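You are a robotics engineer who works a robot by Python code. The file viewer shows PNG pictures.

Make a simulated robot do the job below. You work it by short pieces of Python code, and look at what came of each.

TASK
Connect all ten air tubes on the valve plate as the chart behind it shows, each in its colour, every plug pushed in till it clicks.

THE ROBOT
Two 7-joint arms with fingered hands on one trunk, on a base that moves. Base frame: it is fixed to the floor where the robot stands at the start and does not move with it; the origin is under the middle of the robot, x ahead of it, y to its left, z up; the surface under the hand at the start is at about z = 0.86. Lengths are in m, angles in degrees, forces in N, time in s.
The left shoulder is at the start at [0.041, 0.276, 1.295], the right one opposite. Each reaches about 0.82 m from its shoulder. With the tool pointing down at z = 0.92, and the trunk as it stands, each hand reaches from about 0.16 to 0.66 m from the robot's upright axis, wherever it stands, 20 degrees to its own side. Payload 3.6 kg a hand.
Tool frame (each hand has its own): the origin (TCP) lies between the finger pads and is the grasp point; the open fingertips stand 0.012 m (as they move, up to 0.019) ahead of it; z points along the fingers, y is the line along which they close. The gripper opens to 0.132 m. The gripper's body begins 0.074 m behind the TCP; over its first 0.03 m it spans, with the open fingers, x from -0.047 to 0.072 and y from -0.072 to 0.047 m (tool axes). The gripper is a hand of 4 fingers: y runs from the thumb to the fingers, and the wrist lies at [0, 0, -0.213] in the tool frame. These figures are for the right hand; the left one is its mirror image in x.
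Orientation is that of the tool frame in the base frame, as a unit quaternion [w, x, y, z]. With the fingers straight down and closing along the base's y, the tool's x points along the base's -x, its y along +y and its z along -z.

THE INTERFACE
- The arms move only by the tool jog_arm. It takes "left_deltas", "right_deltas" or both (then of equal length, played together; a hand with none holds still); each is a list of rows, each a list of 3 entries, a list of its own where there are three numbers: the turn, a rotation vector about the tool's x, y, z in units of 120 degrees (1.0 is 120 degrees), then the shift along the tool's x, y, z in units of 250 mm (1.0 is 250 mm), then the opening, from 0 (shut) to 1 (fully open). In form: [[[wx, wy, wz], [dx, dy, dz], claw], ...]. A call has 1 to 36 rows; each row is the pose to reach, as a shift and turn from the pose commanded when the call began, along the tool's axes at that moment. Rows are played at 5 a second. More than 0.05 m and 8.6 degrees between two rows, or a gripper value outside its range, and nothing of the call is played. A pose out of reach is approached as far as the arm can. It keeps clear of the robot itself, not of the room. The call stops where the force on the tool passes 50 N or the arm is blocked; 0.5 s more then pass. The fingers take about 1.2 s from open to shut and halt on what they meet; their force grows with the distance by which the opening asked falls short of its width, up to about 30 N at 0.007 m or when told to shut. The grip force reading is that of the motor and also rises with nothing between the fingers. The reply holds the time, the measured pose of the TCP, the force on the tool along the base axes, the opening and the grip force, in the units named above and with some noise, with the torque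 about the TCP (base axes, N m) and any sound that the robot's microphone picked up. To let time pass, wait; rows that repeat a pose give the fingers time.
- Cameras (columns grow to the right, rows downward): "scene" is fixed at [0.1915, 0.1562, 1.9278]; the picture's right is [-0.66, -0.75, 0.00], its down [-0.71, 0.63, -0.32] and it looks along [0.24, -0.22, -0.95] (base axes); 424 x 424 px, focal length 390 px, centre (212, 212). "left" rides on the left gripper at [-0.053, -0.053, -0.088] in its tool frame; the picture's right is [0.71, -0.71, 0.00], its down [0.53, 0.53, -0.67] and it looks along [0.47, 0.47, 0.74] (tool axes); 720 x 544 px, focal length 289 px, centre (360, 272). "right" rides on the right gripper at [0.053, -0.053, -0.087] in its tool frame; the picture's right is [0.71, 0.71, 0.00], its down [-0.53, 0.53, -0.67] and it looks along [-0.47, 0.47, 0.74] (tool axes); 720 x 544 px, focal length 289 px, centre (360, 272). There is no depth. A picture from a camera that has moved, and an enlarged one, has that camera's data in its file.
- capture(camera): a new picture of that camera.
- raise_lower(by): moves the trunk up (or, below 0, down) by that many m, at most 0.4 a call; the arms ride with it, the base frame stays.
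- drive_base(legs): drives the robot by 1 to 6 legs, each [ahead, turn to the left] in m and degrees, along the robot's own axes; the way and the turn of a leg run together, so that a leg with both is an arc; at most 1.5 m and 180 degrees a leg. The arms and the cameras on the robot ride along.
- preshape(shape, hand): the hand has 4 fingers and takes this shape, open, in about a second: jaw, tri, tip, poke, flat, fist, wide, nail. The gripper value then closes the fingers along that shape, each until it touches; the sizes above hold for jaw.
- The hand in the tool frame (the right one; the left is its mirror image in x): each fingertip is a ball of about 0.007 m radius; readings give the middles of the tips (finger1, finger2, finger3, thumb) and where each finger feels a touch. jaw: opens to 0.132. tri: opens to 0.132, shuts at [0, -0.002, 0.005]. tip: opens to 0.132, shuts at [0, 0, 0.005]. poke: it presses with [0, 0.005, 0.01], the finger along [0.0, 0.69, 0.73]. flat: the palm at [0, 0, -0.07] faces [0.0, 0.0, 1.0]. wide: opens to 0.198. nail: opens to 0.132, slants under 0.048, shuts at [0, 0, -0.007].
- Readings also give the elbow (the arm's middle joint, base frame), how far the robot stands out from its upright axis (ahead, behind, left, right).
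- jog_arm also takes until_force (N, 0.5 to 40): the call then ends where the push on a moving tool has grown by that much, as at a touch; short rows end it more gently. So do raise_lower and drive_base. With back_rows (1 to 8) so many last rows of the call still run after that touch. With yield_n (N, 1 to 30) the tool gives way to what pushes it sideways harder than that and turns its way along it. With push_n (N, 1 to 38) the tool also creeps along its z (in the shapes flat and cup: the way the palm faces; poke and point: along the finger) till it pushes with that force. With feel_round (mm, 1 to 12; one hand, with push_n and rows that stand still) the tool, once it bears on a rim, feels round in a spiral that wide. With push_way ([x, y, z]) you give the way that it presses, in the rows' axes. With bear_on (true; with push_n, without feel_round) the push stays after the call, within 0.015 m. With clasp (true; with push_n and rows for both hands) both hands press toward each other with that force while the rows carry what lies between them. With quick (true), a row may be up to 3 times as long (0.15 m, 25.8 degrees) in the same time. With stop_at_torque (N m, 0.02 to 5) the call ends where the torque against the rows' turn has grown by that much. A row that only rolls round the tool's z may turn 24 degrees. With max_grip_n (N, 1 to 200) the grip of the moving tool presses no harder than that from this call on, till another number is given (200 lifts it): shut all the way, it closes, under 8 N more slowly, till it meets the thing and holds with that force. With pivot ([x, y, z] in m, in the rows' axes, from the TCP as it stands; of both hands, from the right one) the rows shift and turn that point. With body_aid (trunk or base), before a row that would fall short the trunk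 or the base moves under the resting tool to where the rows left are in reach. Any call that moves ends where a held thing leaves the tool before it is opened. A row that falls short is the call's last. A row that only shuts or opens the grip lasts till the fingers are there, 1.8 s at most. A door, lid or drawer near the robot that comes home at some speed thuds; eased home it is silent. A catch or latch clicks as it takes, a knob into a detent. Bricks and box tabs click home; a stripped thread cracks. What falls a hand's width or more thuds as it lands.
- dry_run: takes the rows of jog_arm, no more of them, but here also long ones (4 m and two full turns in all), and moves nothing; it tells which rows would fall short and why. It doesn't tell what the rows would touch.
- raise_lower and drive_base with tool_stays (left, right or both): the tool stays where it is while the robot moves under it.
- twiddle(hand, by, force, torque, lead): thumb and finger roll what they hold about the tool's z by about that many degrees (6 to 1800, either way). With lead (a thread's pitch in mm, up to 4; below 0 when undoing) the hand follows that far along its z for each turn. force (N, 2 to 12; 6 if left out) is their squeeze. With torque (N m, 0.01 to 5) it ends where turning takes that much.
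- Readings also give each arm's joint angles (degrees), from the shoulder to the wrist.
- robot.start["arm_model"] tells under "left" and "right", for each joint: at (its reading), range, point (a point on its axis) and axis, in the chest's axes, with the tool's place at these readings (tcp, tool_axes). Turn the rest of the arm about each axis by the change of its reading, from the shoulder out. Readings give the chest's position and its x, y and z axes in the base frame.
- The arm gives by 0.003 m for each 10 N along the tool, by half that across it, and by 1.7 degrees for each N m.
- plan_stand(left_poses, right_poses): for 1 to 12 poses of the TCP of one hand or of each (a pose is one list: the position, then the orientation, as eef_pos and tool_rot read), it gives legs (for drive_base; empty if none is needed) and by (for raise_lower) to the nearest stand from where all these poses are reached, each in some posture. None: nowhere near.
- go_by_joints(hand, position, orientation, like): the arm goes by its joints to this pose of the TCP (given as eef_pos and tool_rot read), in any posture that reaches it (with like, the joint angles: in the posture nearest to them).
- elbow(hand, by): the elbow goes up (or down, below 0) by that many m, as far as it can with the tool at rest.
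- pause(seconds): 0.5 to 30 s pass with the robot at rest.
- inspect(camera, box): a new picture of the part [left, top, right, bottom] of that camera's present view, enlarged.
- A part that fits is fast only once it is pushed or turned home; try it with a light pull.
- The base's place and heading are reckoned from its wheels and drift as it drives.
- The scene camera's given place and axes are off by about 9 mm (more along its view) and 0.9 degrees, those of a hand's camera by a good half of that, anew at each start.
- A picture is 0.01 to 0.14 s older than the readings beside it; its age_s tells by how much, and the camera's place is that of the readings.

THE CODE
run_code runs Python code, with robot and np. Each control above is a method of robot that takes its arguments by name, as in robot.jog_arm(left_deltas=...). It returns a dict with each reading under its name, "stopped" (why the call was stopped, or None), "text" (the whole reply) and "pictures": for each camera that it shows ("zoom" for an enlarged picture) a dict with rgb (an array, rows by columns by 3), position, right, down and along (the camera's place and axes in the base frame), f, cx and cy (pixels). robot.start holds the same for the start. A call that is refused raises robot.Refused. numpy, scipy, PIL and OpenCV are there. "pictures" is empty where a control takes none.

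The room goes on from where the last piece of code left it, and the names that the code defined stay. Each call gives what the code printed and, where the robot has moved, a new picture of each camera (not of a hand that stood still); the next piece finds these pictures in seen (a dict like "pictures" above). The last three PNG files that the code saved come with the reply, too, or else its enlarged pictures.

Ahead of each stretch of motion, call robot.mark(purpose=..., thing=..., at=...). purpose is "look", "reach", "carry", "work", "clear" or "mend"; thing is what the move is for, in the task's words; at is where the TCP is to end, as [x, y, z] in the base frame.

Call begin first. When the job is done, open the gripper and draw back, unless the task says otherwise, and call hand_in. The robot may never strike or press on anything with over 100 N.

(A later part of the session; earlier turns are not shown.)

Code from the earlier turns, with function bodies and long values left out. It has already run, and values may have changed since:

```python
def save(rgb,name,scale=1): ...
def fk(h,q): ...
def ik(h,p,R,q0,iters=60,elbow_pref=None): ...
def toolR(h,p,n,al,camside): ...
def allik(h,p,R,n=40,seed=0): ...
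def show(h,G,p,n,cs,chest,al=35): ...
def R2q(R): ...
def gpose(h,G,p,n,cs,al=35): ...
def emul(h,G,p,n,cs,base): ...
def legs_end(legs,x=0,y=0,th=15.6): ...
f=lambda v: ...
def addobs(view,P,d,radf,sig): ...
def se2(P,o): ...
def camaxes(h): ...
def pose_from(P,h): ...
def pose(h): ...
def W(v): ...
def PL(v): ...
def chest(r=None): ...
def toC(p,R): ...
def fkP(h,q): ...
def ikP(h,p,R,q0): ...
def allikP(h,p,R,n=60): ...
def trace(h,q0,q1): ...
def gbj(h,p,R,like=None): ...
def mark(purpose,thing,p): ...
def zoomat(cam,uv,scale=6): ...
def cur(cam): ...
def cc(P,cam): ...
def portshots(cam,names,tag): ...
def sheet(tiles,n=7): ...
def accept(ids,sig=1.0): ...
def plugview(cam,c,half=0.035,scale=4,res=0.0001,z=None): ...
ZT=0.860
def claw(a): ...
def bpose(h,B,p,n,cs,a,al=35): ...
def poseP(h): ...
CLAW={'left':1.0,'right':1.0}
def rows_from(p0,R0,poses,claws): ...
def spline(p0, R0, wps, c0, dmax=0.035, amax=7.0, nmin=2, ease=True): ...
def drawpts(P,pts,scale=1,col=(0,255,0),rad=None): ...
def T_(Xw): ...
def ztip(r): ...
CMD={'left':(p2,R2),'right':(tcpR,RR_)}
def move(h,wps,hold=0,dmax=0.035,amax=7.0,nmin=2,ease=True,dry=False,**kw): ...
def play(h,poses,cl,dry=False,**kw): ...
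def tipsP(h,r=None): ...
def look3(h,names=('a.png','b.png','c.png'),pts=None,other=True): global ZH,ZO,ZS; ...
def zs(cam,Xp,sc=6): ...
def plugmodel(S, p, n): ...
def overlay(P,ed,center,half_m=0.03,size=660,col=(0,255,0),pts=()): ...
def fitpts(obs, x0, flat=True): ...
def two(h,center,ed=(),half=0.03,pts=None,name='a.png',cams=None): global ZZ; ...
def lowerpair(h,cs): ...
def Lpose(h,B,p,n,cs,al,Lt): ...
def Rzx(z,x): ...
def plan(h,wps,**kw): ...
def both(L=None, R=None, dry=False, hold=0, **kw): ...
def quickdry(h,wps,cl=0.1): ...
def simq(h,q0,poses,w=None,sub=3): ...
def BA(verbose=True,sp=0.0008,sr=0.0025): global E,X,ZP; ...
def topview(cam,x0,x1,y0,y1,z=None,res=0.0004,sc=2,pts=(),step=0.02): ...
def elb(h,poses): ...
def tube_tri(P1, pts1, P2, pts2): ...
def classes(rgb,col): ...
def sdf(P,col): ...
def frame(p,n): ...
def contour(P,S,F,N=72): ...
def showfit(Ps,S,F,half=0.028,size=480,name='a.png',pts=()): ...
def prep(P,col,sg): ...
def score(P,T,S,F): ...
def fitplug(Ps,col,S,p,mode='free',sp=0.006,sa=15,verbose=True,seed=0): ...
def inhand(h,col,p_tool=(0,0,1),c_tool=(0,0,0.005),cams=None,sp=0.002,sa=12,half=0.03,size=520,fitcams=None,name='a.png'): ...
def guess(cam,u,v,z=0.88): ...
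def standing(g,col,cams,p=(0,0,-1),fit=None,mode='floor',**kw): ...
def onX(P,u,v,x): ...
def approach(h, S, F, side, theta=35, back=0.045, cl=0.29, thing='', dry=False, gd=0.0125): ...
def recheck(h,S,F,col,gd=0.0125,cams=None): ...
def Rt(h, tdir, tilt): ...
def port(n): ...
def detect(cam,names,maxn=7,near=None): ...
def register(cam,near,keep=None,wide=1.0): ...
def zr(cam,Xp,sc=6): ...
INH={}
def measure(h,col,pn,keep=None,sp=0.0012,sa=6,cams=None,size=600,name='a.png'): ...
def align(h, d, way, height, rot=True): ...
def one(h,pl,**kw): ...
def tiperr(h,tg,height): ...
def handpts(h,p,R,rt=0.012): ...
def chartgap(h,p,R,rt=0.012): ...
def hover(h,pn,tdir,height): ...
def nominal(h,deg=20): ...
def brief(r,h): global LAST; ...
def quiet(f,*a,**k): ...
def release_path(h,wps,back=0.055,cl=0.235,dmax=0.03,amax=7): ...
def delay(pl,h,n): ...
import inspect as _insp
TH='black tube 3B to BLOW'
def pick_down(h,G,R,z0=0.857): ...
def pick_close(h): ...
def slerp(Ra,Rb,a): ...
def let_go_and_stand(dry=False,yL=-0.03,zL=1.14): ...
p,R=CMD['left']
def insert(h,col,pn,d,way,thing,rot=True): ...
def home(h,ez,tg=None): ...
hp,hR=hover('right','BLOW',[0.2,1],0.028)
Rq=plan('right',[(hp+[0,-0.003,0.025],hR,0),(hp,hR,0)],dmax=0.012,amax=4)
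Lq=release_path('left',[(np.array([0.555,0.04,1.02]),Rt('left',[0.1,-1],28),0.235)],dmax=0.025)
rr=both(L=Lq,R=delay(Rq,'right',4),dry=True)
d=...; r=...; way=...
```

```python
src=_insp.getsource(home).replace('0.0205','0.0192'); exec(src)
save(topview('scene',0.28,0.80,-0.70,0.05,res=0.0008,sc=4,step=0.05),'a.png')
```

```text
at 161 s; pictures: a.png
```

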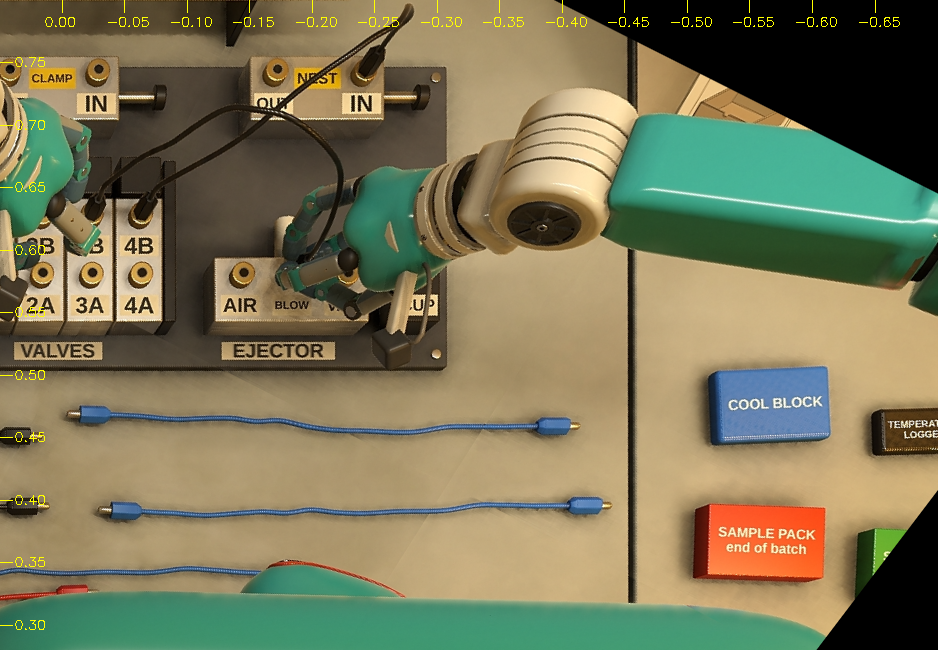

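```python
TH='blue tube 4A to NEST OUT'
RvR=Rzx([0,0,-1],[0.12,1,0])
Rl=poseP('right')[1]
Rq=release_path('right',[(np.array([0.53,-0.29,1.0]),slerp(Rl,RvR,0.45),0.5),(np.array([0.459,-0.386,0.935]),RvR,1.0)],dmax=0.028)
elb('right',Rq[0]); rr=both(R=Rq,dry=True)
if 'every row' in rr['text']:
    mark('reach',TH,[0.459,-0.387,0.86]); r=both(R=Rq)
    r=robot.preshape(shape='nail',hand='right'); brief(r,'right'); CLAW['right']=1
    g=np.array([0.459,-0.387,ZT+0.006]); Ps=[zs('right',g,4)]
    S,F=fitplug(Ps,'blue',g+[0,-0.011,0],[0,-1,0],'flat',sp=0.004,sa=6); showfit(Ps,S,F); G=S-0.0115*F[:,0]; print(G)
    save(topview('right',0.38,0.54,-0.54,-0.26,pts=[G,G+0.095*RvR[:,0],G-0.095*RvR[:,0]]),'b.png')
```

```text
right elbow min [ 0.331 -0.603  1.228] max [ 0.42  -0.496  1.308] q end [ 70.  73. -96. 122.  75. -62.  73.] q6 range -62.0 -44.0 q2min 45.0
16 rows; every row is in reach
right fingertips at the last pose, as now bent (base frame): [[0.341, -0.485, 0.932], [0.346, -0.499, 0.932], [0.333, -0.505, 0.933], [0.326, -0.49, 0.932]]
t 165.6 
  right [ 0.457 -0.385  0.935] F [0.8 0.  0.3] w 0.1322 grip 0.2 q [69, 73, -94, 123, 74, -63, 73] elb [ 0.33 -0.6   1.29]
  right err mm [-1.1  1.1 -0.1] deg [-0.15 -0.03 -0.19]
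t 166.5 
  right [ 0.457 -0.385  0.935] F [0.4 0.7 0.2] w 0.1322 grip 0.0 q [69, 73, -94, 123, 74, -63, 73] elb [ 0.33 -0.6   1.29]
score 91 shoulder [ 0.4595 -0.3994  0.866 ] way [ 0.0034 -1.      0.    ] tip [ 0.4595 -0.4094  0.866 ]
[ 0.4594 -0.3879  0.866 ]
at 166 s; pictures: scene, right, a.png, b.png
```

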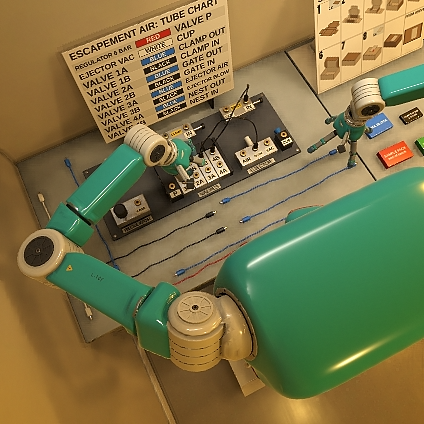

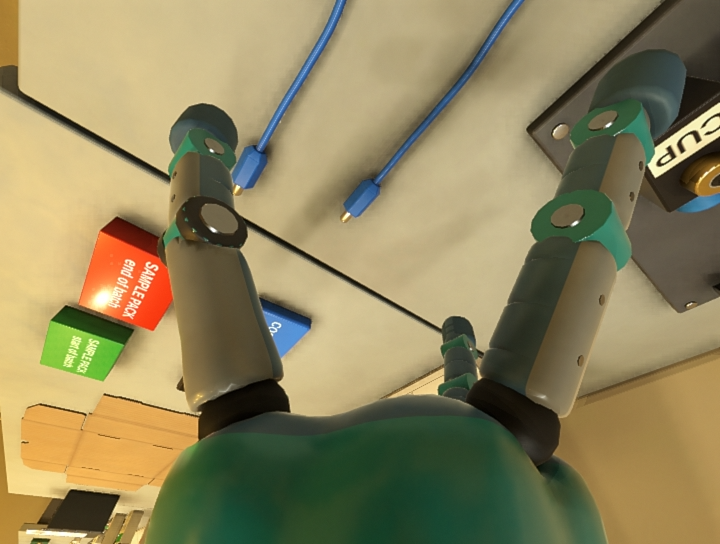

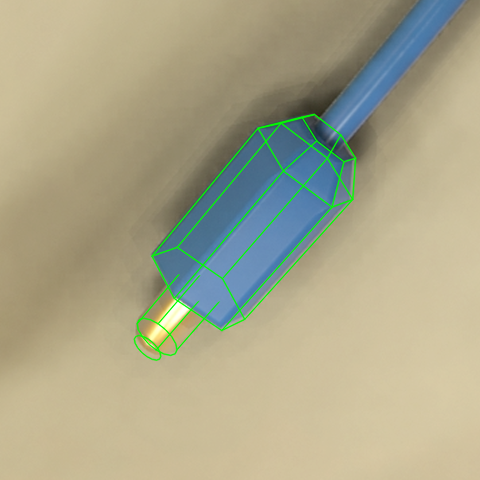

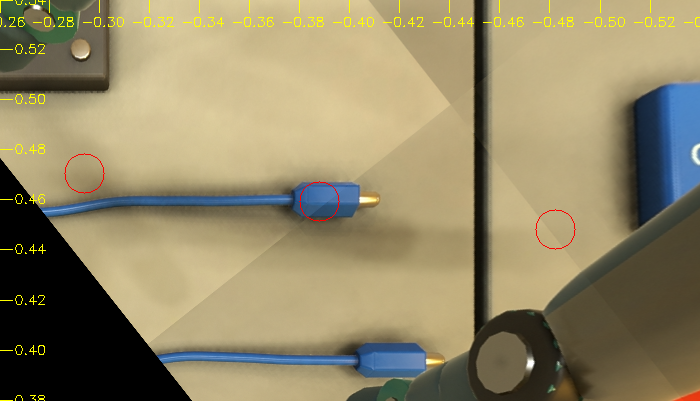

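```python
def pick(h,G,R,to):
    CMD[h]=poseP(h); r=pick_down(h,G,R)
    t=tipsP(h); print(t.round(4))
    if poseP(h)[0][2]>0.8625: print('too high'); return False
    r=pick_close(h)
    if not 0.007<r[h+'_width']<0.0145: return False
    mark('carry',TH,to); p,R=CMD[h]; r=play(h,[(p+[0,0,0.008*i],R) for i in range(1,5)],[0]*4)
    return 0.007<r[h+'_width']<0.0145
ok=pick('right',G,RvR,[0.435,-0.17,1.204]); print(ok)
```

```text
t 170.3 STOP: stopped in row 14 (right hand): the force on the tool changed by as much as was asked; the commanded pose now 
  right [ 0.458 -0.39   0.86 ] F [-1.  -0.9  2.8] w 0.0222 grip 0.0 q [63, 67, -98, 114, 67, -56, 74] elb [ 0.34 -0.59  1.24]
  err mm [ 0.2 -0.8  2.5] deg [-0.07  0.07 -0.34]
[[ 0.4714 -0.2953  0.8685]
 [ 0.4766 -0.3911  0.8663]
 [ 0.4468 -0.4833  0.869 ]
 [ 0.4426 -0.3871  0.8664]]
t 171.4 
  right [ 0.459 -0.39   0.86 ] F [-1.   1.3  1.7] w 0.0128 grip 5.3 q [63, 67, -98, 114, 67, -56, 74] elb [ 0.34 -0.59  1.24]
  err mm [ 0.3 -0.1 -0.2] deg [-0.05 -0.    0.02]
t 172.6 
  right [ 0.459 -0.391  0.891] F [-0.9 -0.6 -0.6] w 0.0111 grip 5.3 q [66, 70, -97, 118, 70, -59, 73] elb [ 0.34 -0.6   1.26]
  err mm [ 0.5 -0.1 -0.3] deg [ 0.03 -0.13  0.11]
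True
at 173 s; pictures: scene, right
```

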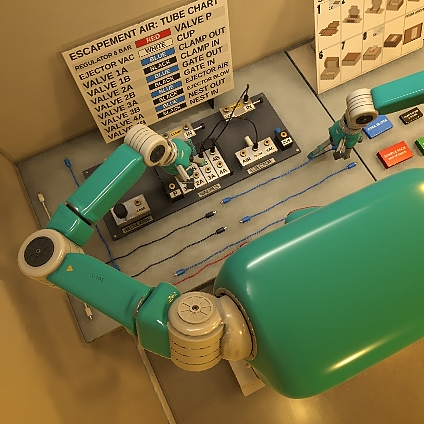

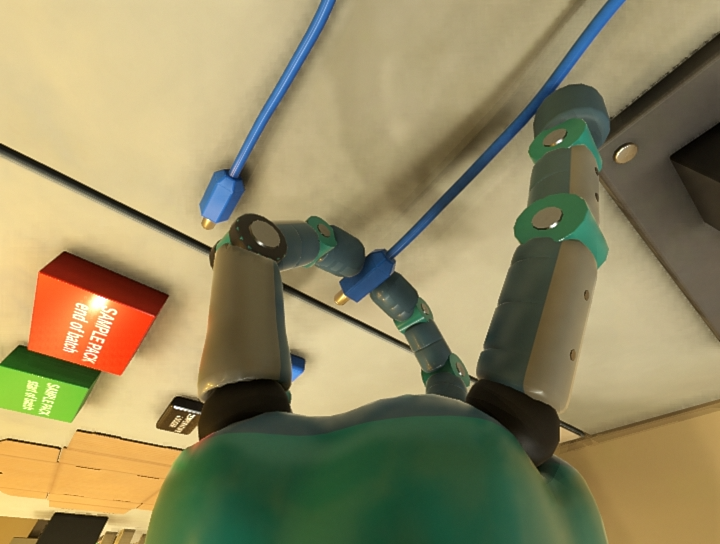

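```python
CMD['right']=poseP('right'); CMD['left']=poseP('left')
Rq=plan('right',[(np.array([0.45,-0.36,1.02]),RvR,0),(np.array([0.44,-0.275,1.135]),RvR,0),(np.array([0.435,-0.175,1.203]),RvR,0)],dmax=0.026,amax=5)
RLw=Rt('left',[0,-1],22)
Lq=plan('left',[(np.array([0.445,-0.005,0.99]),RLw,0.29)],dmax=0.015,amax=5)
print(len(Rq[0]),len(Lq[0])); elb('left',Lq[0]); elb('right',Rq[0])
Lq=delay(Lq,'left',max(0,len(Rq[0])-len(Lq[0])))
rr=both(L=Lq,R=Rq,dry=True)
if 'every row' in rr['text']: r=both(L=Lq,R=Rq,hold=2)
```

```text
17 10
left elbow min [0.405 0.363 1.18 ] max [0.418 0.394 1.204] q end [ 58.  45. -68. 125.  70. -71.  45.] q6 range -71.0 -66.0 q2min 45.0
right elbow min [ 0.326 -0.605  1.271] max [ 0.41  -0.463  1.427] q end [108.  50. -76. 120. 115. -85.  97.] q6 range -85.0 -60.0 q2min 50.0
17 rows; every row is in reach
left fingertips at the last pose, as now bent (base frame): [[0.408, -0.136, 0.991], [0.438, -0.144, 0.991], [0.446, -0.116, 0.98], [0.416, -0.108, 0.98]]
right fingertips at the last pose, as now bent (base frame): [[0.402, -0.211, 1.203], [0.382, -0.292, 1.211], [0.34, -0.361, 1.202], [0.36, -0.283, 1.211]]
t 176.8 
  left [ 0.446 -0.004  0.988] F [ 0.   0.3 -0.3] w 0.039 grip 0.0 q [58, 45, -67, 126, 70, -72, 45] elb [0.42 0.36 1.18]
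  right [ 0.433 -0.178  1.203] F [-1.   0.9  0.2] w 0.011 grip 5.4 q [108, 51, -76, 121, 116, -85, 96] elb [ 0.41 -0.47  1.43]
  left err mm [ 0.6  1.3 -0.2] deg [-0.26 -0.05  0.31]
  right err mm [-0.3 -1.7 -0.1] deg [0.36 0.3  0.25]
at 177 s; pictures: scene, right, left
```

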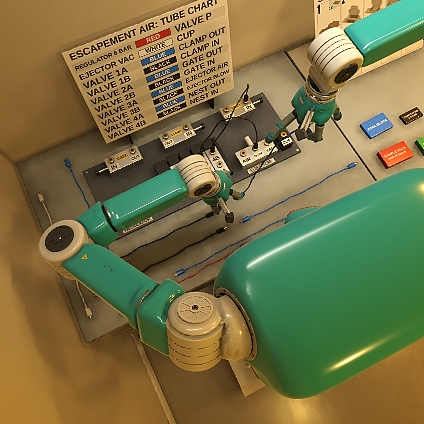

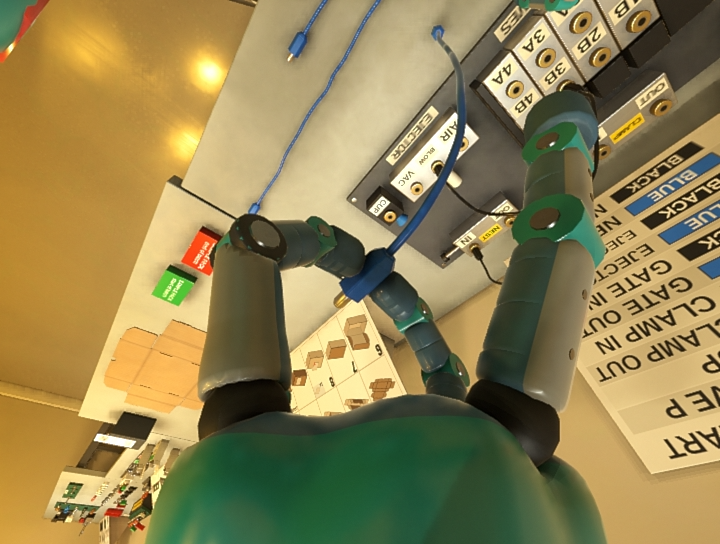

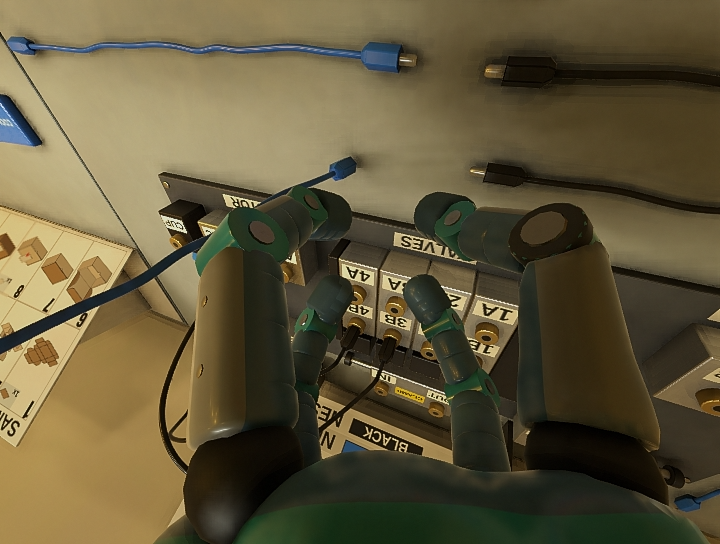

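```python
g=guess('left',344,168); print(g, guess('right',438,32))
S,F=standing(g,'blue',('left','right'),(0,0.2,-1))
approach('left',S,F,[0,-1,0],theta=34,thing=TH,dry=True)
```

```text
[ 0.4584 -0.0704  0.88  ] [ 0.4584 -0.0697  0.88  ]
score 127 shoulder [ 0.457  -0.0683  0.8702] way [ 0.0544  0.1764 -0.9828] tip [ 0.4576 -0.0665  0.8604]
left elbow min [0.41  0.303 1.114] max [0.419 0.361 1.176] q end [ 52.  30. -76. 109.  54. -63.  43.] q6 range -71.0 -63.0 q2min 30.0
tool z [ 0.0506 -0.4042 -0.9133]
11 rows; every row is in reach
left fingertips at the last pose, as now bent (base frame): [[0.397, -0.202, 0.889], [0.433, -0.212, 0.891], [0.443, -0.18, 0.876], [0.407, -0.17, 0.874]]
at 179 s; pictures: scene, a.png
```

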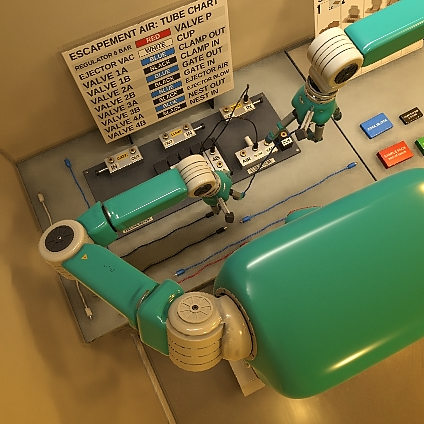

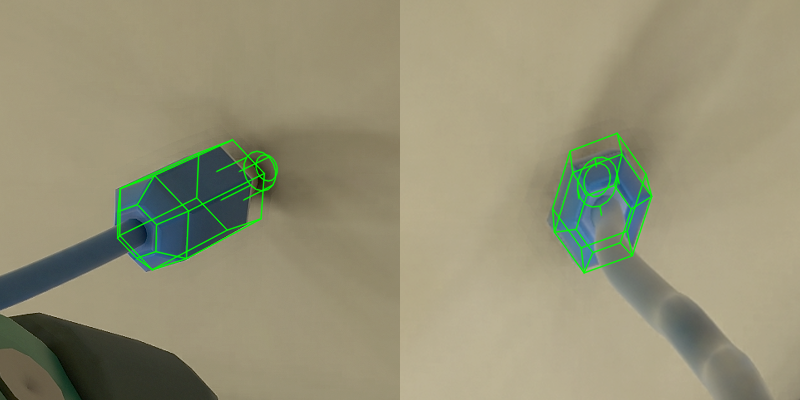

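```python
S,F=standing(g,'blue',('left','right'),(0,0.1,-1),mode='free',sp=0.004,sa=10)
```

```text
score 140 shoulder [ 0.4579 -0.0702  0.8713] way [ 0.1055  0.0789 -0.9913] tip [ 0.459  -0.0694  0.8614]
at 179 s; pictures: a.png
```

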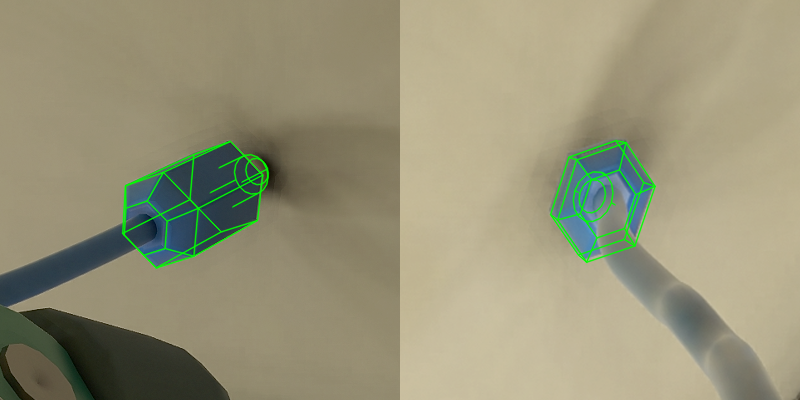

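```python
def take(h,S,F,col,side,theta=34,gd=0.0125,tol=0.0035):
    r=approach(h,S,F,side,theta=theta,thing=TH,gd=gd)
    if not r or r['stopped']: return False
    S,F=recheck(h,S,F,col,gd=gd); p,R=poseP(h); e=(S-gd*F[:,0]-p)@R-[0,0,0.005]
    if np.abs(e).max()>tol: print('off centre',e); globals().update(S=S,F=F); return False
    r=one(h,([CMD[h]]*4,[0.2,0.12,0,0]),max_grip_n=13); print(r[h+'_fingertips']); return True
ok=take('left',S,F,'blue',[0,-1,0]); print(ok)
```

```text
left elbow min [0.396 0.321 1.103] max [0.415 0.363 1.175] q end [ 48.  33. -75. 111.  49. -58.  41.] q6 range -71.0 -58.0 q2min 33.0
tool z [ 0.0922 -0.492  -0.8657]
11 rows; every row is in reach
left fingertips at the last pose, as now bent (base frame): [[0.397, -0.202, 0.891], [0.432, -0.212, 0.895], [0.443, -0.182, 0.877], [0.408, -0.172, 0.873]]
t 181.8 
  left [ 0.456 -0.068  0.888] F [-0.3  0.6  0. ] w 0.0389 grip 0.0 q [48, 33, -74, 112, 49, -58, 41] elb [0.4  0.32 1.1 ]
  left err mm [-0.8  0.8 -0.8] deg [ 0.14 -0.05 -0.28]
[[-0.0259, -0.001, 0.0044], [0.0006, 0.0268, 0.0052], [0.0267, 0.0005, 0.0049], [0.0001, -0.026, 0.0053]]
score 103 shoulder [ 0.4566 -0.0701  0.8702] way [ 0.142   0.0535 -0.9884] tip [ 0.458  -0.0696  0.8603]
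grasp point in tool [-0.8 -0.5  5.4] angle 32.5
t 184.0 
  left [ 0.456 -0.069  0.888] F [-0.5 -0.2 -0.3] w 0.0176 grip 12.6 q [48, 33, -74, 112, 49, -58, 41] elb [0.4  0.32 1.1 ]
  left err mm [-0.8  0.8 -0.5] deg [ 0.13 -0.06 -0.27]
[[-0.0118, 0.0001, 0.0029], [0.0002, 0.0109, 0.0033], [0.0103, 0.0001, 0.0032], [0.0005, -0.0113, 0.0025]]
True
at 184 s; pictures: scene, left, a.png
```

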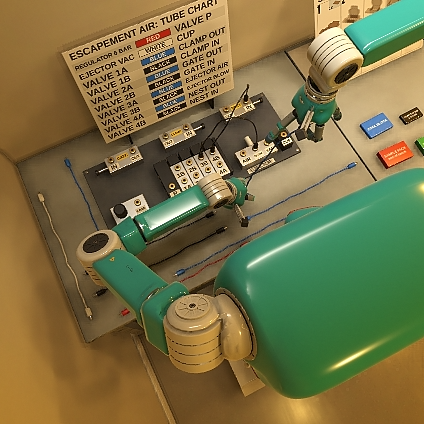

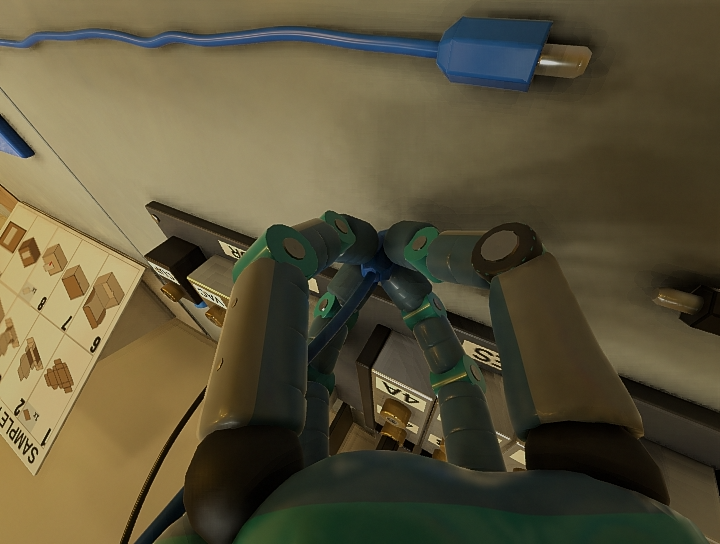

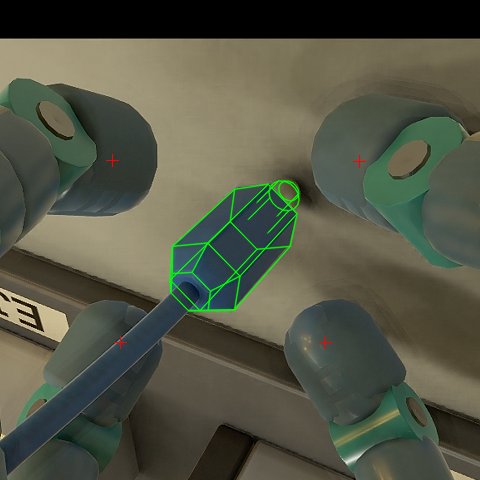

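```python
def lay_and_stand(x=0.45,yR=-0.285,yL=-0.04,zL=1.138,dry=False):
    CMD['left']=poseP('left'); CMD['right']=poseP('right'); pR,RR=CMD['right']; pL,RL_=CMD['left']
    Rq=plan('right',[(np.array([x,0.25*pR[1]+0.75*yR,1.06]),RR,0),(np.array([x,yR,0.91]),RR,0),(np.array([x,yR,0.867]),RR,0)],dmax=0.028,amax=5)
    Lq=plan('left',[(pL+[0,0,0.03],RL_,0),(np.array([x,yL,0.97]),Rt('left',[0,-1],22),0)],dmax=0.009,amax=5)
    elb('left',Lq[0]); rr=both(L=Lq,R=Rq,dry=True)
    if dry or 'every row' not in rr['text']: return
    mark('carry',TH,[x,yR,0.867]); r=both(L=Lq,R=Rq)
    if r['stopped']: return
    CMD['left']=poseP('left'); pR,RR=CMD['right']=poseP('right')
    RRw=Rt('right',[0,1],22); c0=CLAW['right']; CLAW['right']=0.2
    a=plan('right',[(pR+[0,-0.002,0.035],RR,0.25),(np.array([x,yL-0.23,0.99]),RRw,1.0)],dmax=0.02,amax=7); CLAW['right']=c0
    Rq=([(pR,RR)]*2+a[0],[0.2,0.2]+a[1])
    Lq=delay(plan('left',[(np.array([x,yL,zL]),Rt('left',[0,-1],0),0)],dmax=0.022,amax=5),'left',5)
    mark('reach',TH,[x,yL-0.14,0.885]); r=both(L=Lq,R=Rq)
    r=robot.preshape(shape='jaw',hand='right'); brief(r,'right'); CLAW['right']=1
lay_and_stand()
```

```text
left elbow min [0.396 0.32  1.104] max [0.426 0.328 1.158] q end [ 57.  37. -69. 119.  66. -72.  45.] q6 range -72.0 -58.0 q2min 33.0
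15 rows; every row is in reach
left fingertips at the last pose, as now bent (base frame): [[0.412, -0.168, 0.971], [0.428, -0.171, 0.971], [0.431, -0.158, 0.965], [0.417, -0.153, 0.965]]
right fingertips at the last pose, as now bent (base frame): [[0.386, -0.324, 0.867], [0.368, -0.401, 0.875], [0.326, -0.471, 0.866], [0.345, -0.392, 0.875]]
t 187.5 
  left [ 0.452 -0.042  0.97 ] F [-0.2 -0.5  0.2] w 0.0176 grip 13.4 q [59, 37, -69, 120, 67, -73, 46] elb [0.43 0.33 1.16]
  right [ 0.45  -0.287  0.869] F [-0.6 -1.2  5. ] w 0.0111 grip 4.8 q [69, 53, -100, 117, 66, -61, 90] elb [ 0.4  -0.54  1.23]
  left err mm [-0.1 -1.5 -0.9] deg [ 0.29  0.07 -0.17]
  right err mm [ 0.3 -0.9  1.6] deg [ 0.25 -0.07 -0.06]
t 192.0 
  left [ 0.452 -0.038  1.14 ] F [ 0.2 -0.1 -1.3] w 0.0177 grip 12.9 q [89, 31, -62, 113, 96, -98, 56] elb [0.48 0.25 1.31]
  right [ 0.45  -0.269  0.989] F [-0.6  0.4 -0.1] w 0.1313 grip 0.0 q [78, 72, -95, 129, 88, -46, 23] elb [ 0.35 -0.59  1.31]
  left err mm [ 0.9  2.6 -0.2] deg [-0.35  0.18  0.05]
  right err mm [-0.9  1.6 -2. ] deg [-0.22  0.02  0.02]
t 193.0 
  right [ 0.45  -0.269  0.989] F [ 0.1  0.4 -0.2] w 0.1314 grip 0.1 q [78, 72, -95, 129, 88, -46, 23] elb [ 0.35 -0.59  1.31]
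at 193 s; pictures: scene, right, left
```

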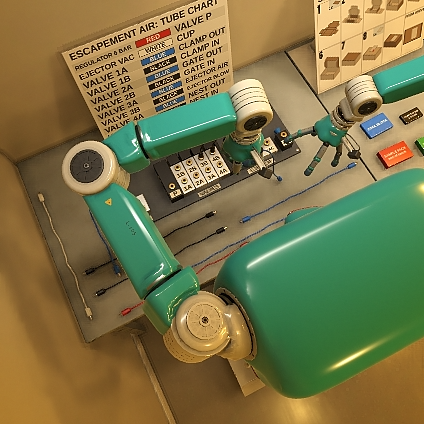

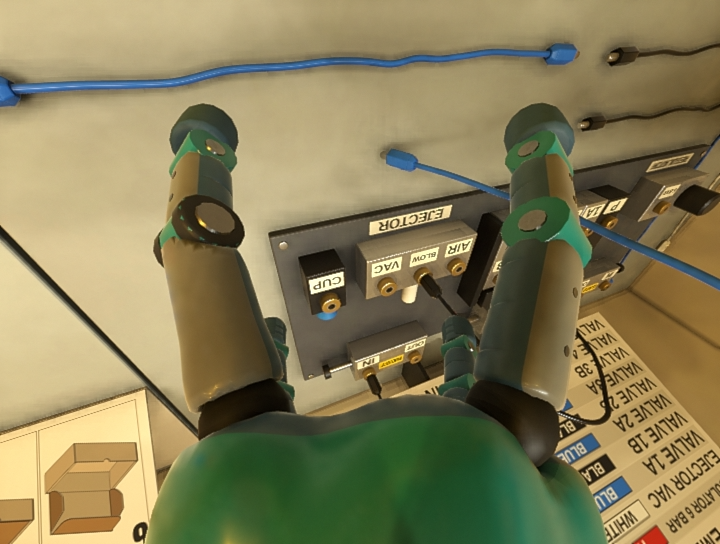

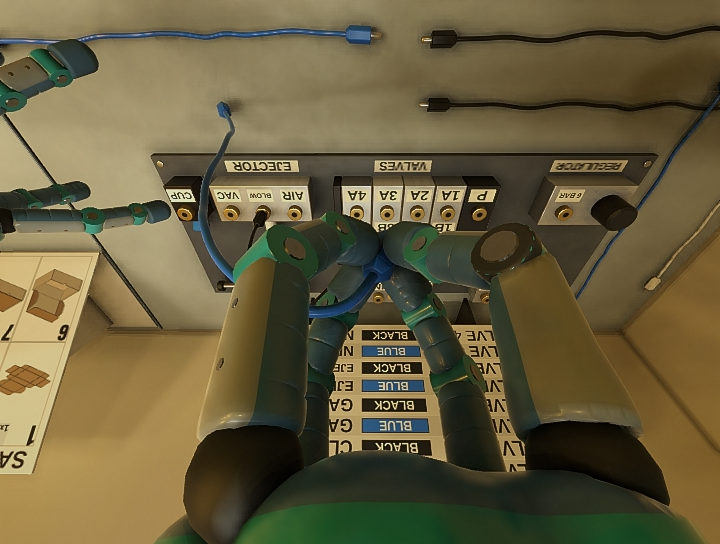

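```python
g=guess('right',401,160); print(g, guess('left',224,110))
S,F=standing(g,'blue',('right','left'),(0,-0.45,-1))
```

```text
[ 0.4513 -0.194   0.88  ] [ 0.4532 -0.1921  0.88  ]
score 136 shoulder [ 0.452  -0.1978  0.8699] way [ 0.0024 -0.4465 -0.8948] tip [ 0.452  -0.2022  0.861 ]
at 193 s; pictures: a.png
```

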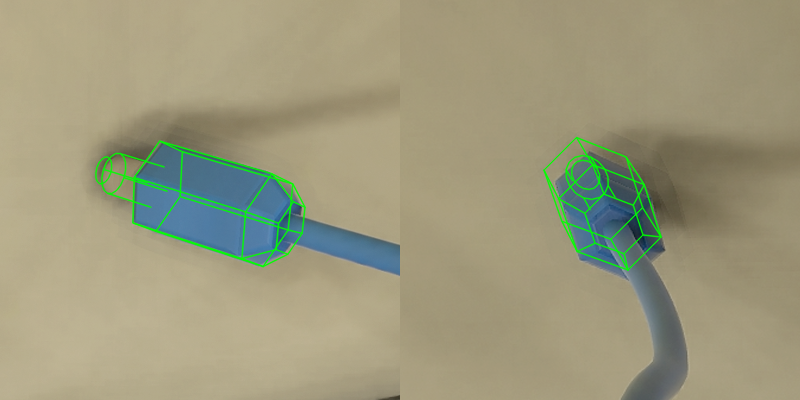

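```python
ok=take('right',S,F,'blue',[0,1,0],theta=35); print(ok)
```

```text
right elbow min [ 0.355 -0.583  1.236] max [ 0.431 -0.477  1.308] q end [  74.   42. -101.  114.   68.  -55.   47.] q6 range -57.0 -46.0 q2min 42.0
tool z [ 0.0027  0.1475 -0.9891]
12 rows; every row is in reach
right fingertips at the last pose, as now bent (base frame): [[0.348, -0.245, 0.89], [0.447, -0.273, 0.89], [0.421, -0.372, 0.875], [0.321, -0.343, 0.875]]
t 196.1 
  right [ 0.453 -0.194  0.889] F [0.7 0.4 0.5] w 0.0375 grip 0.2 q [75, 42, -101, 115, 68, -55, 47] elb [ 0.43 -0.48  1.24]
  right err mm [-0.6 -1.2  2.1] deg [-0.18 -0.01  0.16]
[[0.0267, -0.0003, 0.0043], [0.0002, 0.0262, 0.0056], [-0.0255, 0.0003, 0.0053], [-0.0003, -0.0265, 0.005]]
score 89 shoulder [ 0.4518 -0.1971  0.87  ] way [ 0.0536 -0.3985 -0.9156] tip [ 0.4524 -0.2011  0.8609]
grasp point in tool [0.9 0.6 6.9] angle 31.9
t 198.2 
  right [ 0.453 -0.194  0.889] F [ 0.4 -0.2 -0.3] w 0.0165 grip 11.6 q [75, 42, -101, 115, 68, -55, 47] elb [ 0.43 -0.48  1.24]
  right err mm [-0.4 -1.3  2.3] deg [-0.19 -0.02  0.16]
[[0.0112, -0.0001, 0.0033], [0.0003, 0.0108, 0.004], [-0.0108, -0.0001, 0.0029], [0.0007, -0.0102, 0.0031]]
True
at 198 s; pictures: scene, right, a.png
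```

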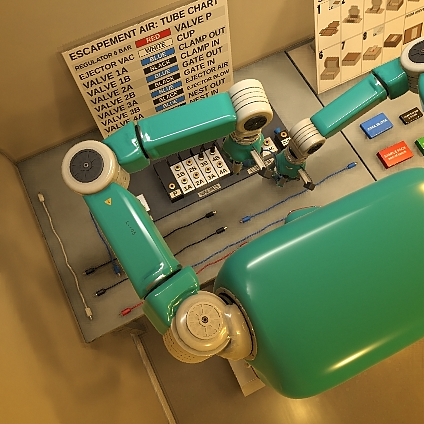

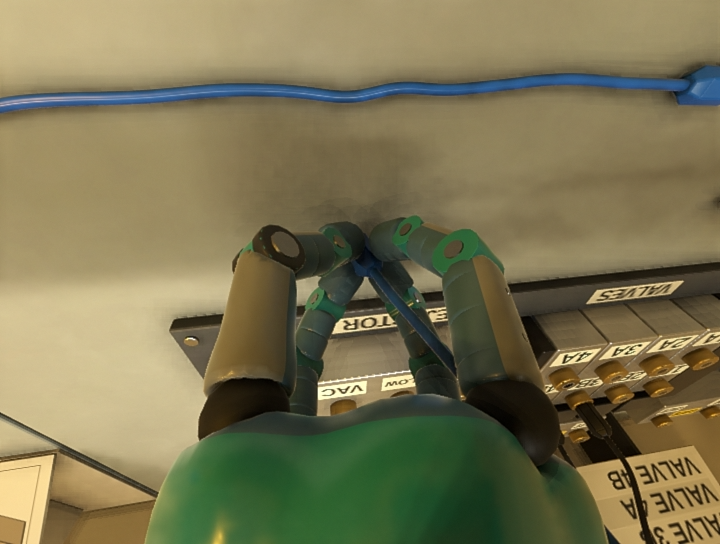

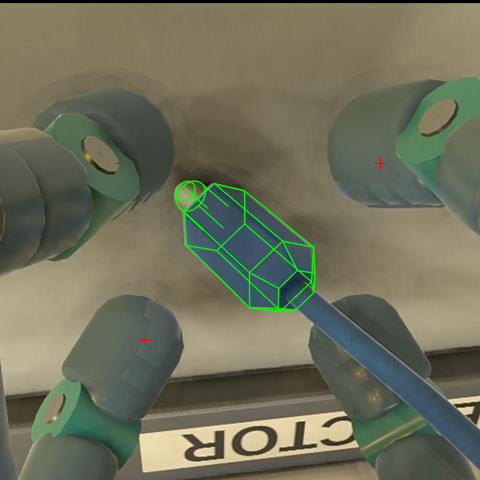

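```python
INH['left']=nominal('left',21); INH['right']=nominal('right',20)
CMD['left']=poseP('left'); CMD['right']=poseP('right')
hp,hR=hover('left','4A',[0.17,-1],0.026)
Lq=plan('left',[(np.array([0.51,-0.045,1.05]),slerp(CMD['left'][1],hR,0.7),0),(hp+[-0.012,0,0.025],hR,0),(hp,hR,0)],dmax=0.018,amax=5)
RRo=Rt('right',[0.2,1],28); pR,RR=CMD['right']
Rq=plan('right',[(pR+[0.005,-0.01,0.05],slerp(RR,RRo,0.3),0),(np.array([0.53,-0.24,1.02]),RRo,0)],dmax=0.016,amax=5)
print(hp,len(Lq[0]),len(Rq[0])); elb('left',Lq[0]); elb('right',Rq[0]); rr=both(L=Lq,R=Rq,dry=True)
if 'every row' in rr['text']:
    mark('carry',TH,hp); r=both(L=Lq,R=Rq,hold=1)
    d,way,S=measure('left','blue','4A',sp=0.002,sa=9)
```

```text
[ 0.5628 -0.0505  0.9619] 14 13
left elbow min [0.447 0.253 1.179] max [0.476 0.3   1.301] q end [ 64.  32. -69.  96.  73. -67.  39.] q6 range -97.0 -67.0 q2min 32.0
right elbow min [ 0.369 -0.571  1.242] max [ 0.429 -0.484  1.305] q end [ 78.  66. -88. 116.  95. -44.  26.] q6 range -55.0 -44.0 q2min 43.0
14 rows; every row is in reach
left fingertips at the last pose, as now bent (base frame): [[0.519, -0.208, 0.965], [0.535, -0.21, 0.964], [0.536, -0.196, 0.958], [0.521, -0.194, 0.958]]
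right fingertips at the last pose, as now bent (base frame): [[0.444, -0.363, 1.02], [0.458, -0.37, 1.019], [0.451, -0.383, 1.013], [0.437, -0.375, 1.013]]
t 201.7 
  left [ 0.563 -0.052  0.963] F [-0.2  0.7 -0.8] w 0.0177 grip 12.5 q [65, 33, -69, 96, 73, -68, 40] elb [0.45 0.29 1.18]
  right [ 0.532 -0.241  1.019] F [ 0.1 -0.7  0.3] w 0.0165 grip 10.7 q [79, 66, -89, 116, 96, -44, 26] elb [ 0.37 -0.57  1.3 ]
  left err mm [-0.7 -1.8 -0.7] deg [ 0.16 -0.01  0.28]
  right err mm [ 1.3 -0.9 -2.3] deg [-0.1   0.12 -0.01]
left ports ['4A', '2A', 'AIR', '1A', 'VAC', 'CIN', 'CUP'] dv [-0.5  0.7 -0.5] [-0.02  0.02  0.02] res 0.24
right ports ['4A', '3A', '2A', 'AIR', '1A', 'P', 'VAC'] dv [-0.4  1.4 -0.9] [-0.04  0.04  0.01] res 0.05
score 77 shoulder [ 0.5631 -0.0547  0.9445] way [ 0.0106 -0.0455 -0.9989] tip [ 0.5632 -0.0551  0.9345]
tip-port mm [ 0.2 -3.3 25.3] lean deg [ 0.6 -2.6] in tool [ 3.2 -2.6 17.4] [ 0.221 -0.219  0.95 ]
at 202 s; pictures: scene, right, left, a.png
```

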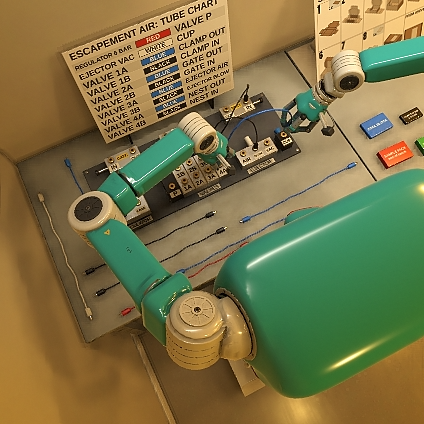

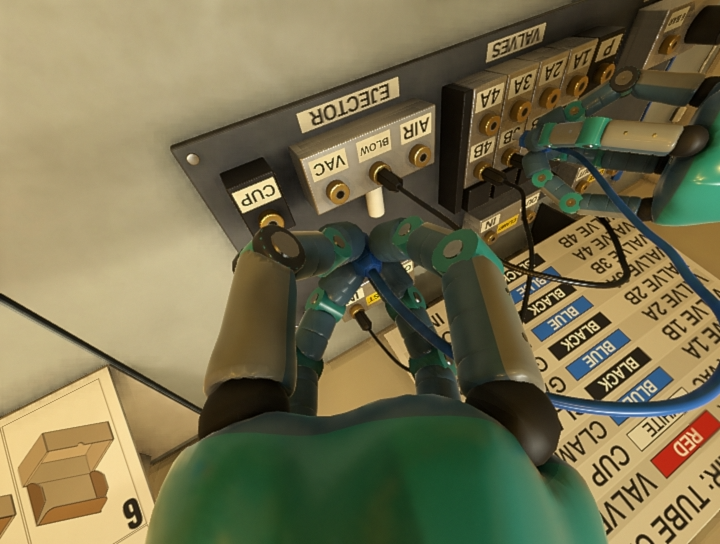

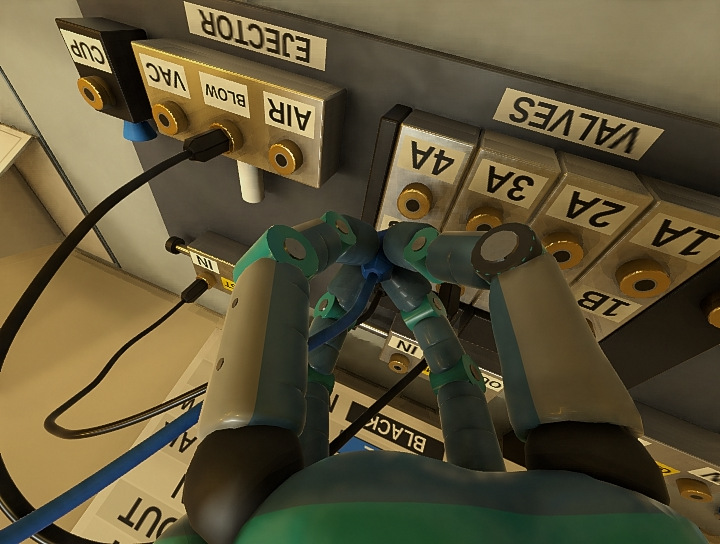

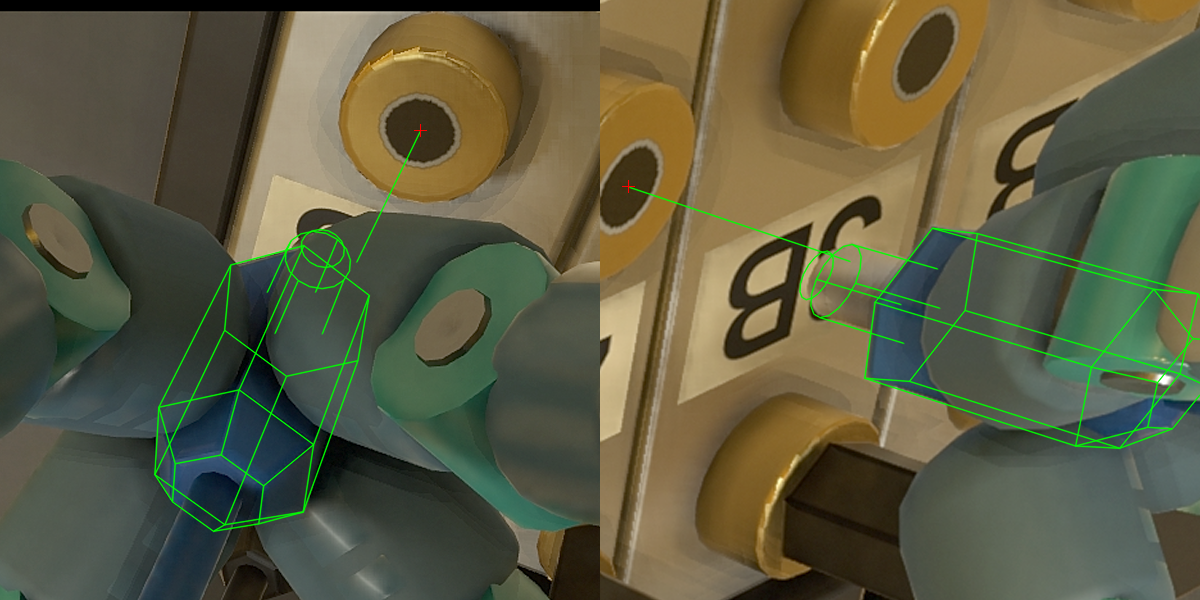

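```python
ok=insert('left','blue','4A',d,way,TH)
```

```text
t 203.4 
  left [ 0.562 -0.05   0.941] F [ 0.2  0.2 -0.5] w 0.0173 grip 13.1 q [64, 31, -71, 94, 72, -69, 40] elb [0.45 0.29 1.17]
  left err mm [-1.5 -0.   0.7] deg [-0.12 -0.18  0.03]
tip-port mm [-1.   0.7  3.8] lean deg [0.3 0.8] in tool [ 3.6 -2.8 17.5] [ 0.235 -0.225  0.946]
t 204.3 
  left [ 0.563 -0.048  0.94 ] F [-0.2  0.5 -0.9] w 0.0173 grip 13.2 q [64, 31, -71, 94, 72, -68, 39] elb [0.45 0.29 1.17]
  left err mm [-0.4  0.3  1.7] deg [-0.13 -0.19 -0.01]
tip-port by arm mm [0.9 0.4 3.4]
t 206.0 
  left [ 0.563 -0.051  0.935] F [-0.7  1.   4.7] w 0.0171 grip 13.3 q [64, 30, -71, 93, 71, -68, 39] elb [0.45 0.29 1.16]
  left err mm [-0.1  0.2  2.9] deg [-0.15 -0.29 -0.01]
tip-port by arm mm [ 0.6  0.1 -3.8]
t 207.5  heard: snap
  left [ 0.563 -0.049  0.926] F [-0.1  3.7 14. ] w 0.0174 grip 13.2 q [63, 30, -71, 92, 70, -67, 39] elb [0.45 0.28 1.16]
  left err mm [0.3 0.5 8.3] deg [-0.25 -0.43  0.09]
tip-port by arm mm [  1.2   0.3 -10.9]
SNAP
at 208 s; pictures: scene, left, b.png
```

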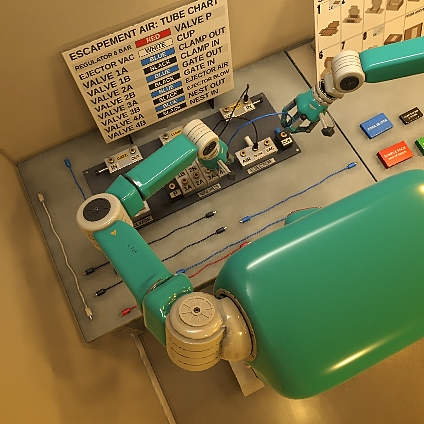

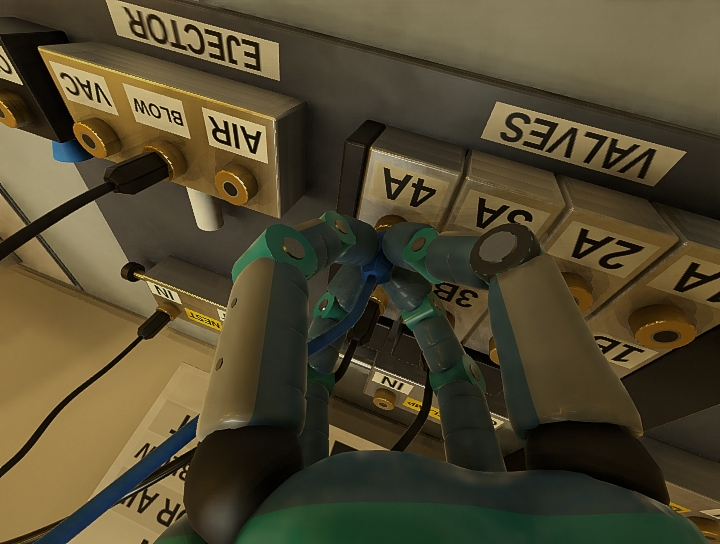

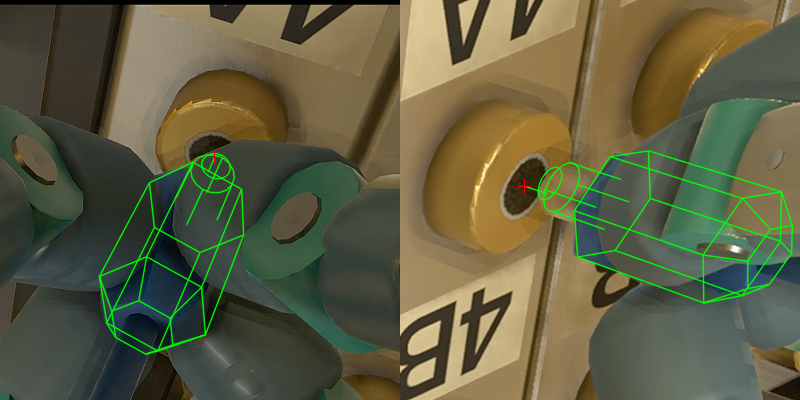

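```python
CMD['right']=poseP('right'); INH['right']=nominal('right',20)
for td in ([0,1],[0.2,1],[0.4,1]):
    a=hover('right','NOUT',td,0.026); b=hover('right','NOUT',td,-0.012); c=hover('right','NOUT',td,-0.020)
    print(td,a[0].round(3),chartgap('right',*a),chartgap('right',*b),chartgap('right',*b,rt=0.023),quickdry('right',[a,c])[:150])
for x in (0.66,0.68,0.70): print(x,chartgap('left',np.array([x,0.04,1.03]),Rt('left',[0.1,-1],28),0.023))
```

```text
[0, 1] [ 0.719 -0.157  0.962] 0.0171 0.0073 0.0051 every row is in reach
[0.2, 1] [ 0.719 -0.157  0.962] 0.02 0.0103 0.0081 every row is in reach
[0.4, 1] [ 0.718 -0.157  0.962] 0.0189 0.0091 0.0067 every row is in reach
0.66 0.0922
0.68 0.0729
0.7 0.0535
at 208 s; pictures: scene
```

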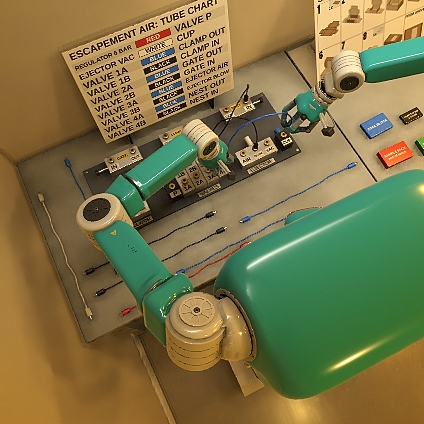

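```python
hp,hR=hover('right','NOUT',[0.2,1],0.05)
pR,RR=CMD['right']
Rq=plan('right',[(np.array([0.585,-0.235,1.085]),Rt('right',[0,1],12),0),(np.array([0.665,-0.19,1.10]),Rt('right',[0.1,1],8),0),(np.array([0.718,-0.158,1.06]),slerp(Rt('right',[0.1,1],8),hR,0.7),0),(hp,hR,0)],dmax=0.02,amax=4)
RLo=Rt('left',[0.1,-1],28)
Lq=release_path('left',[(np.array([0.58,0.04,1.03]),RLo,0.235),(np.array([0.685,0.04,1.03]),RLo,0.235)],dmax=0.025)
print(hp,len(Lq[0]),len(Rq[0])); elb('left',Lq[0]); elb('right',Rq[0]); print(min(chartgap('right',*p) for p in Rq[0]))
rr=both(L=Lq,R=delay(Rq,'right',4),dry=True)
if 'every row' in rr['text']:
    mark('carry',TH,hp); r=both(L=Lq,R=delay(Rq,'right',4),hold=1)
    d,way,S=measure('right','blue','NOUT',sp=0.002,sa=9)
```

```text
[ 0.7187 -0.1568  0.9859] 15 19
left elbow min [0.417 0.283 1.165] max [0.449 0.38  1.216] q end [ 68.  39. -58.  72.  94. -71.   2.] q6 range -71.0 -67.0 q2min 30.0
right elbow min [ 0.373 -0.566  1.251] max [ 0.464 -0.369  1.349] q end [ 82.  24. -85.  46. 110. -62.  -3.] q6 range -75.0 -46.0 q2min 24.0
0.0262
23 rows; every row is in reach
left fingertips at the last pose, as now bent (base frame): [[0.662, -0.152, 1.035], [0.677, -0.155, 1.034], [0.679, -0.142, 1.027], [0.665, -0.139, 1.027]]
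right fingertips at the last pose, as now bent (base frame): [[0.647, -0.332, 0.986], [0.66, -0.34, 0.986], [0.654, -0.352, 0.981], [0.641, -0.345, 0.981]]
t 213.1 
  left [0.684 0.04  1.033] F [-0.9  0.3  1.1] w 0.0307 grip 0.0 q [68, 40, -58, 73, 94, -71, 3] elb [0.45 0.33 1.22]
  right [ 0.718 -0.156  0.984] F [ 0.6 -0.4  0.2] w 0.0162 grip 10.9 q [82, 25, -84, 48, 109, -63, -2] elb [ 0.46 -0.37  1.25]
  left err mm [-0.7 -0.4  2.1] deg [-0.03  0.04 -0.05]
  right err mm [-1.6  1.6 -0.4] deg [0.04 0.1  0.24]
right ports ['NOUT', 'CIN', 'COUT', 'GOUT'] dv [-1.5  1.2 -0.6] [-0.01  0.05  0.01] res 0.03
left ports ['NOUT', 'CIN', 'GOUT'] dv [-0.6  0.1 -1.1] [ 0.03 -0.08  0.  ] res 0.01
score 81 shoulder [ 0.7173 -0.1541  0.9676] way [ 0.0065  0.0949 -0.9955] tip [ 0.7174 -0.1532  0.9576]
tip-port mm [-1.5  2.5 48.5] lean deg [0.4 5.4] in tool [-2.4 -2.9 18.5] [-0.172 -0.186  0.967]
at 213 s; pictures: scene, right, left, a.png
```

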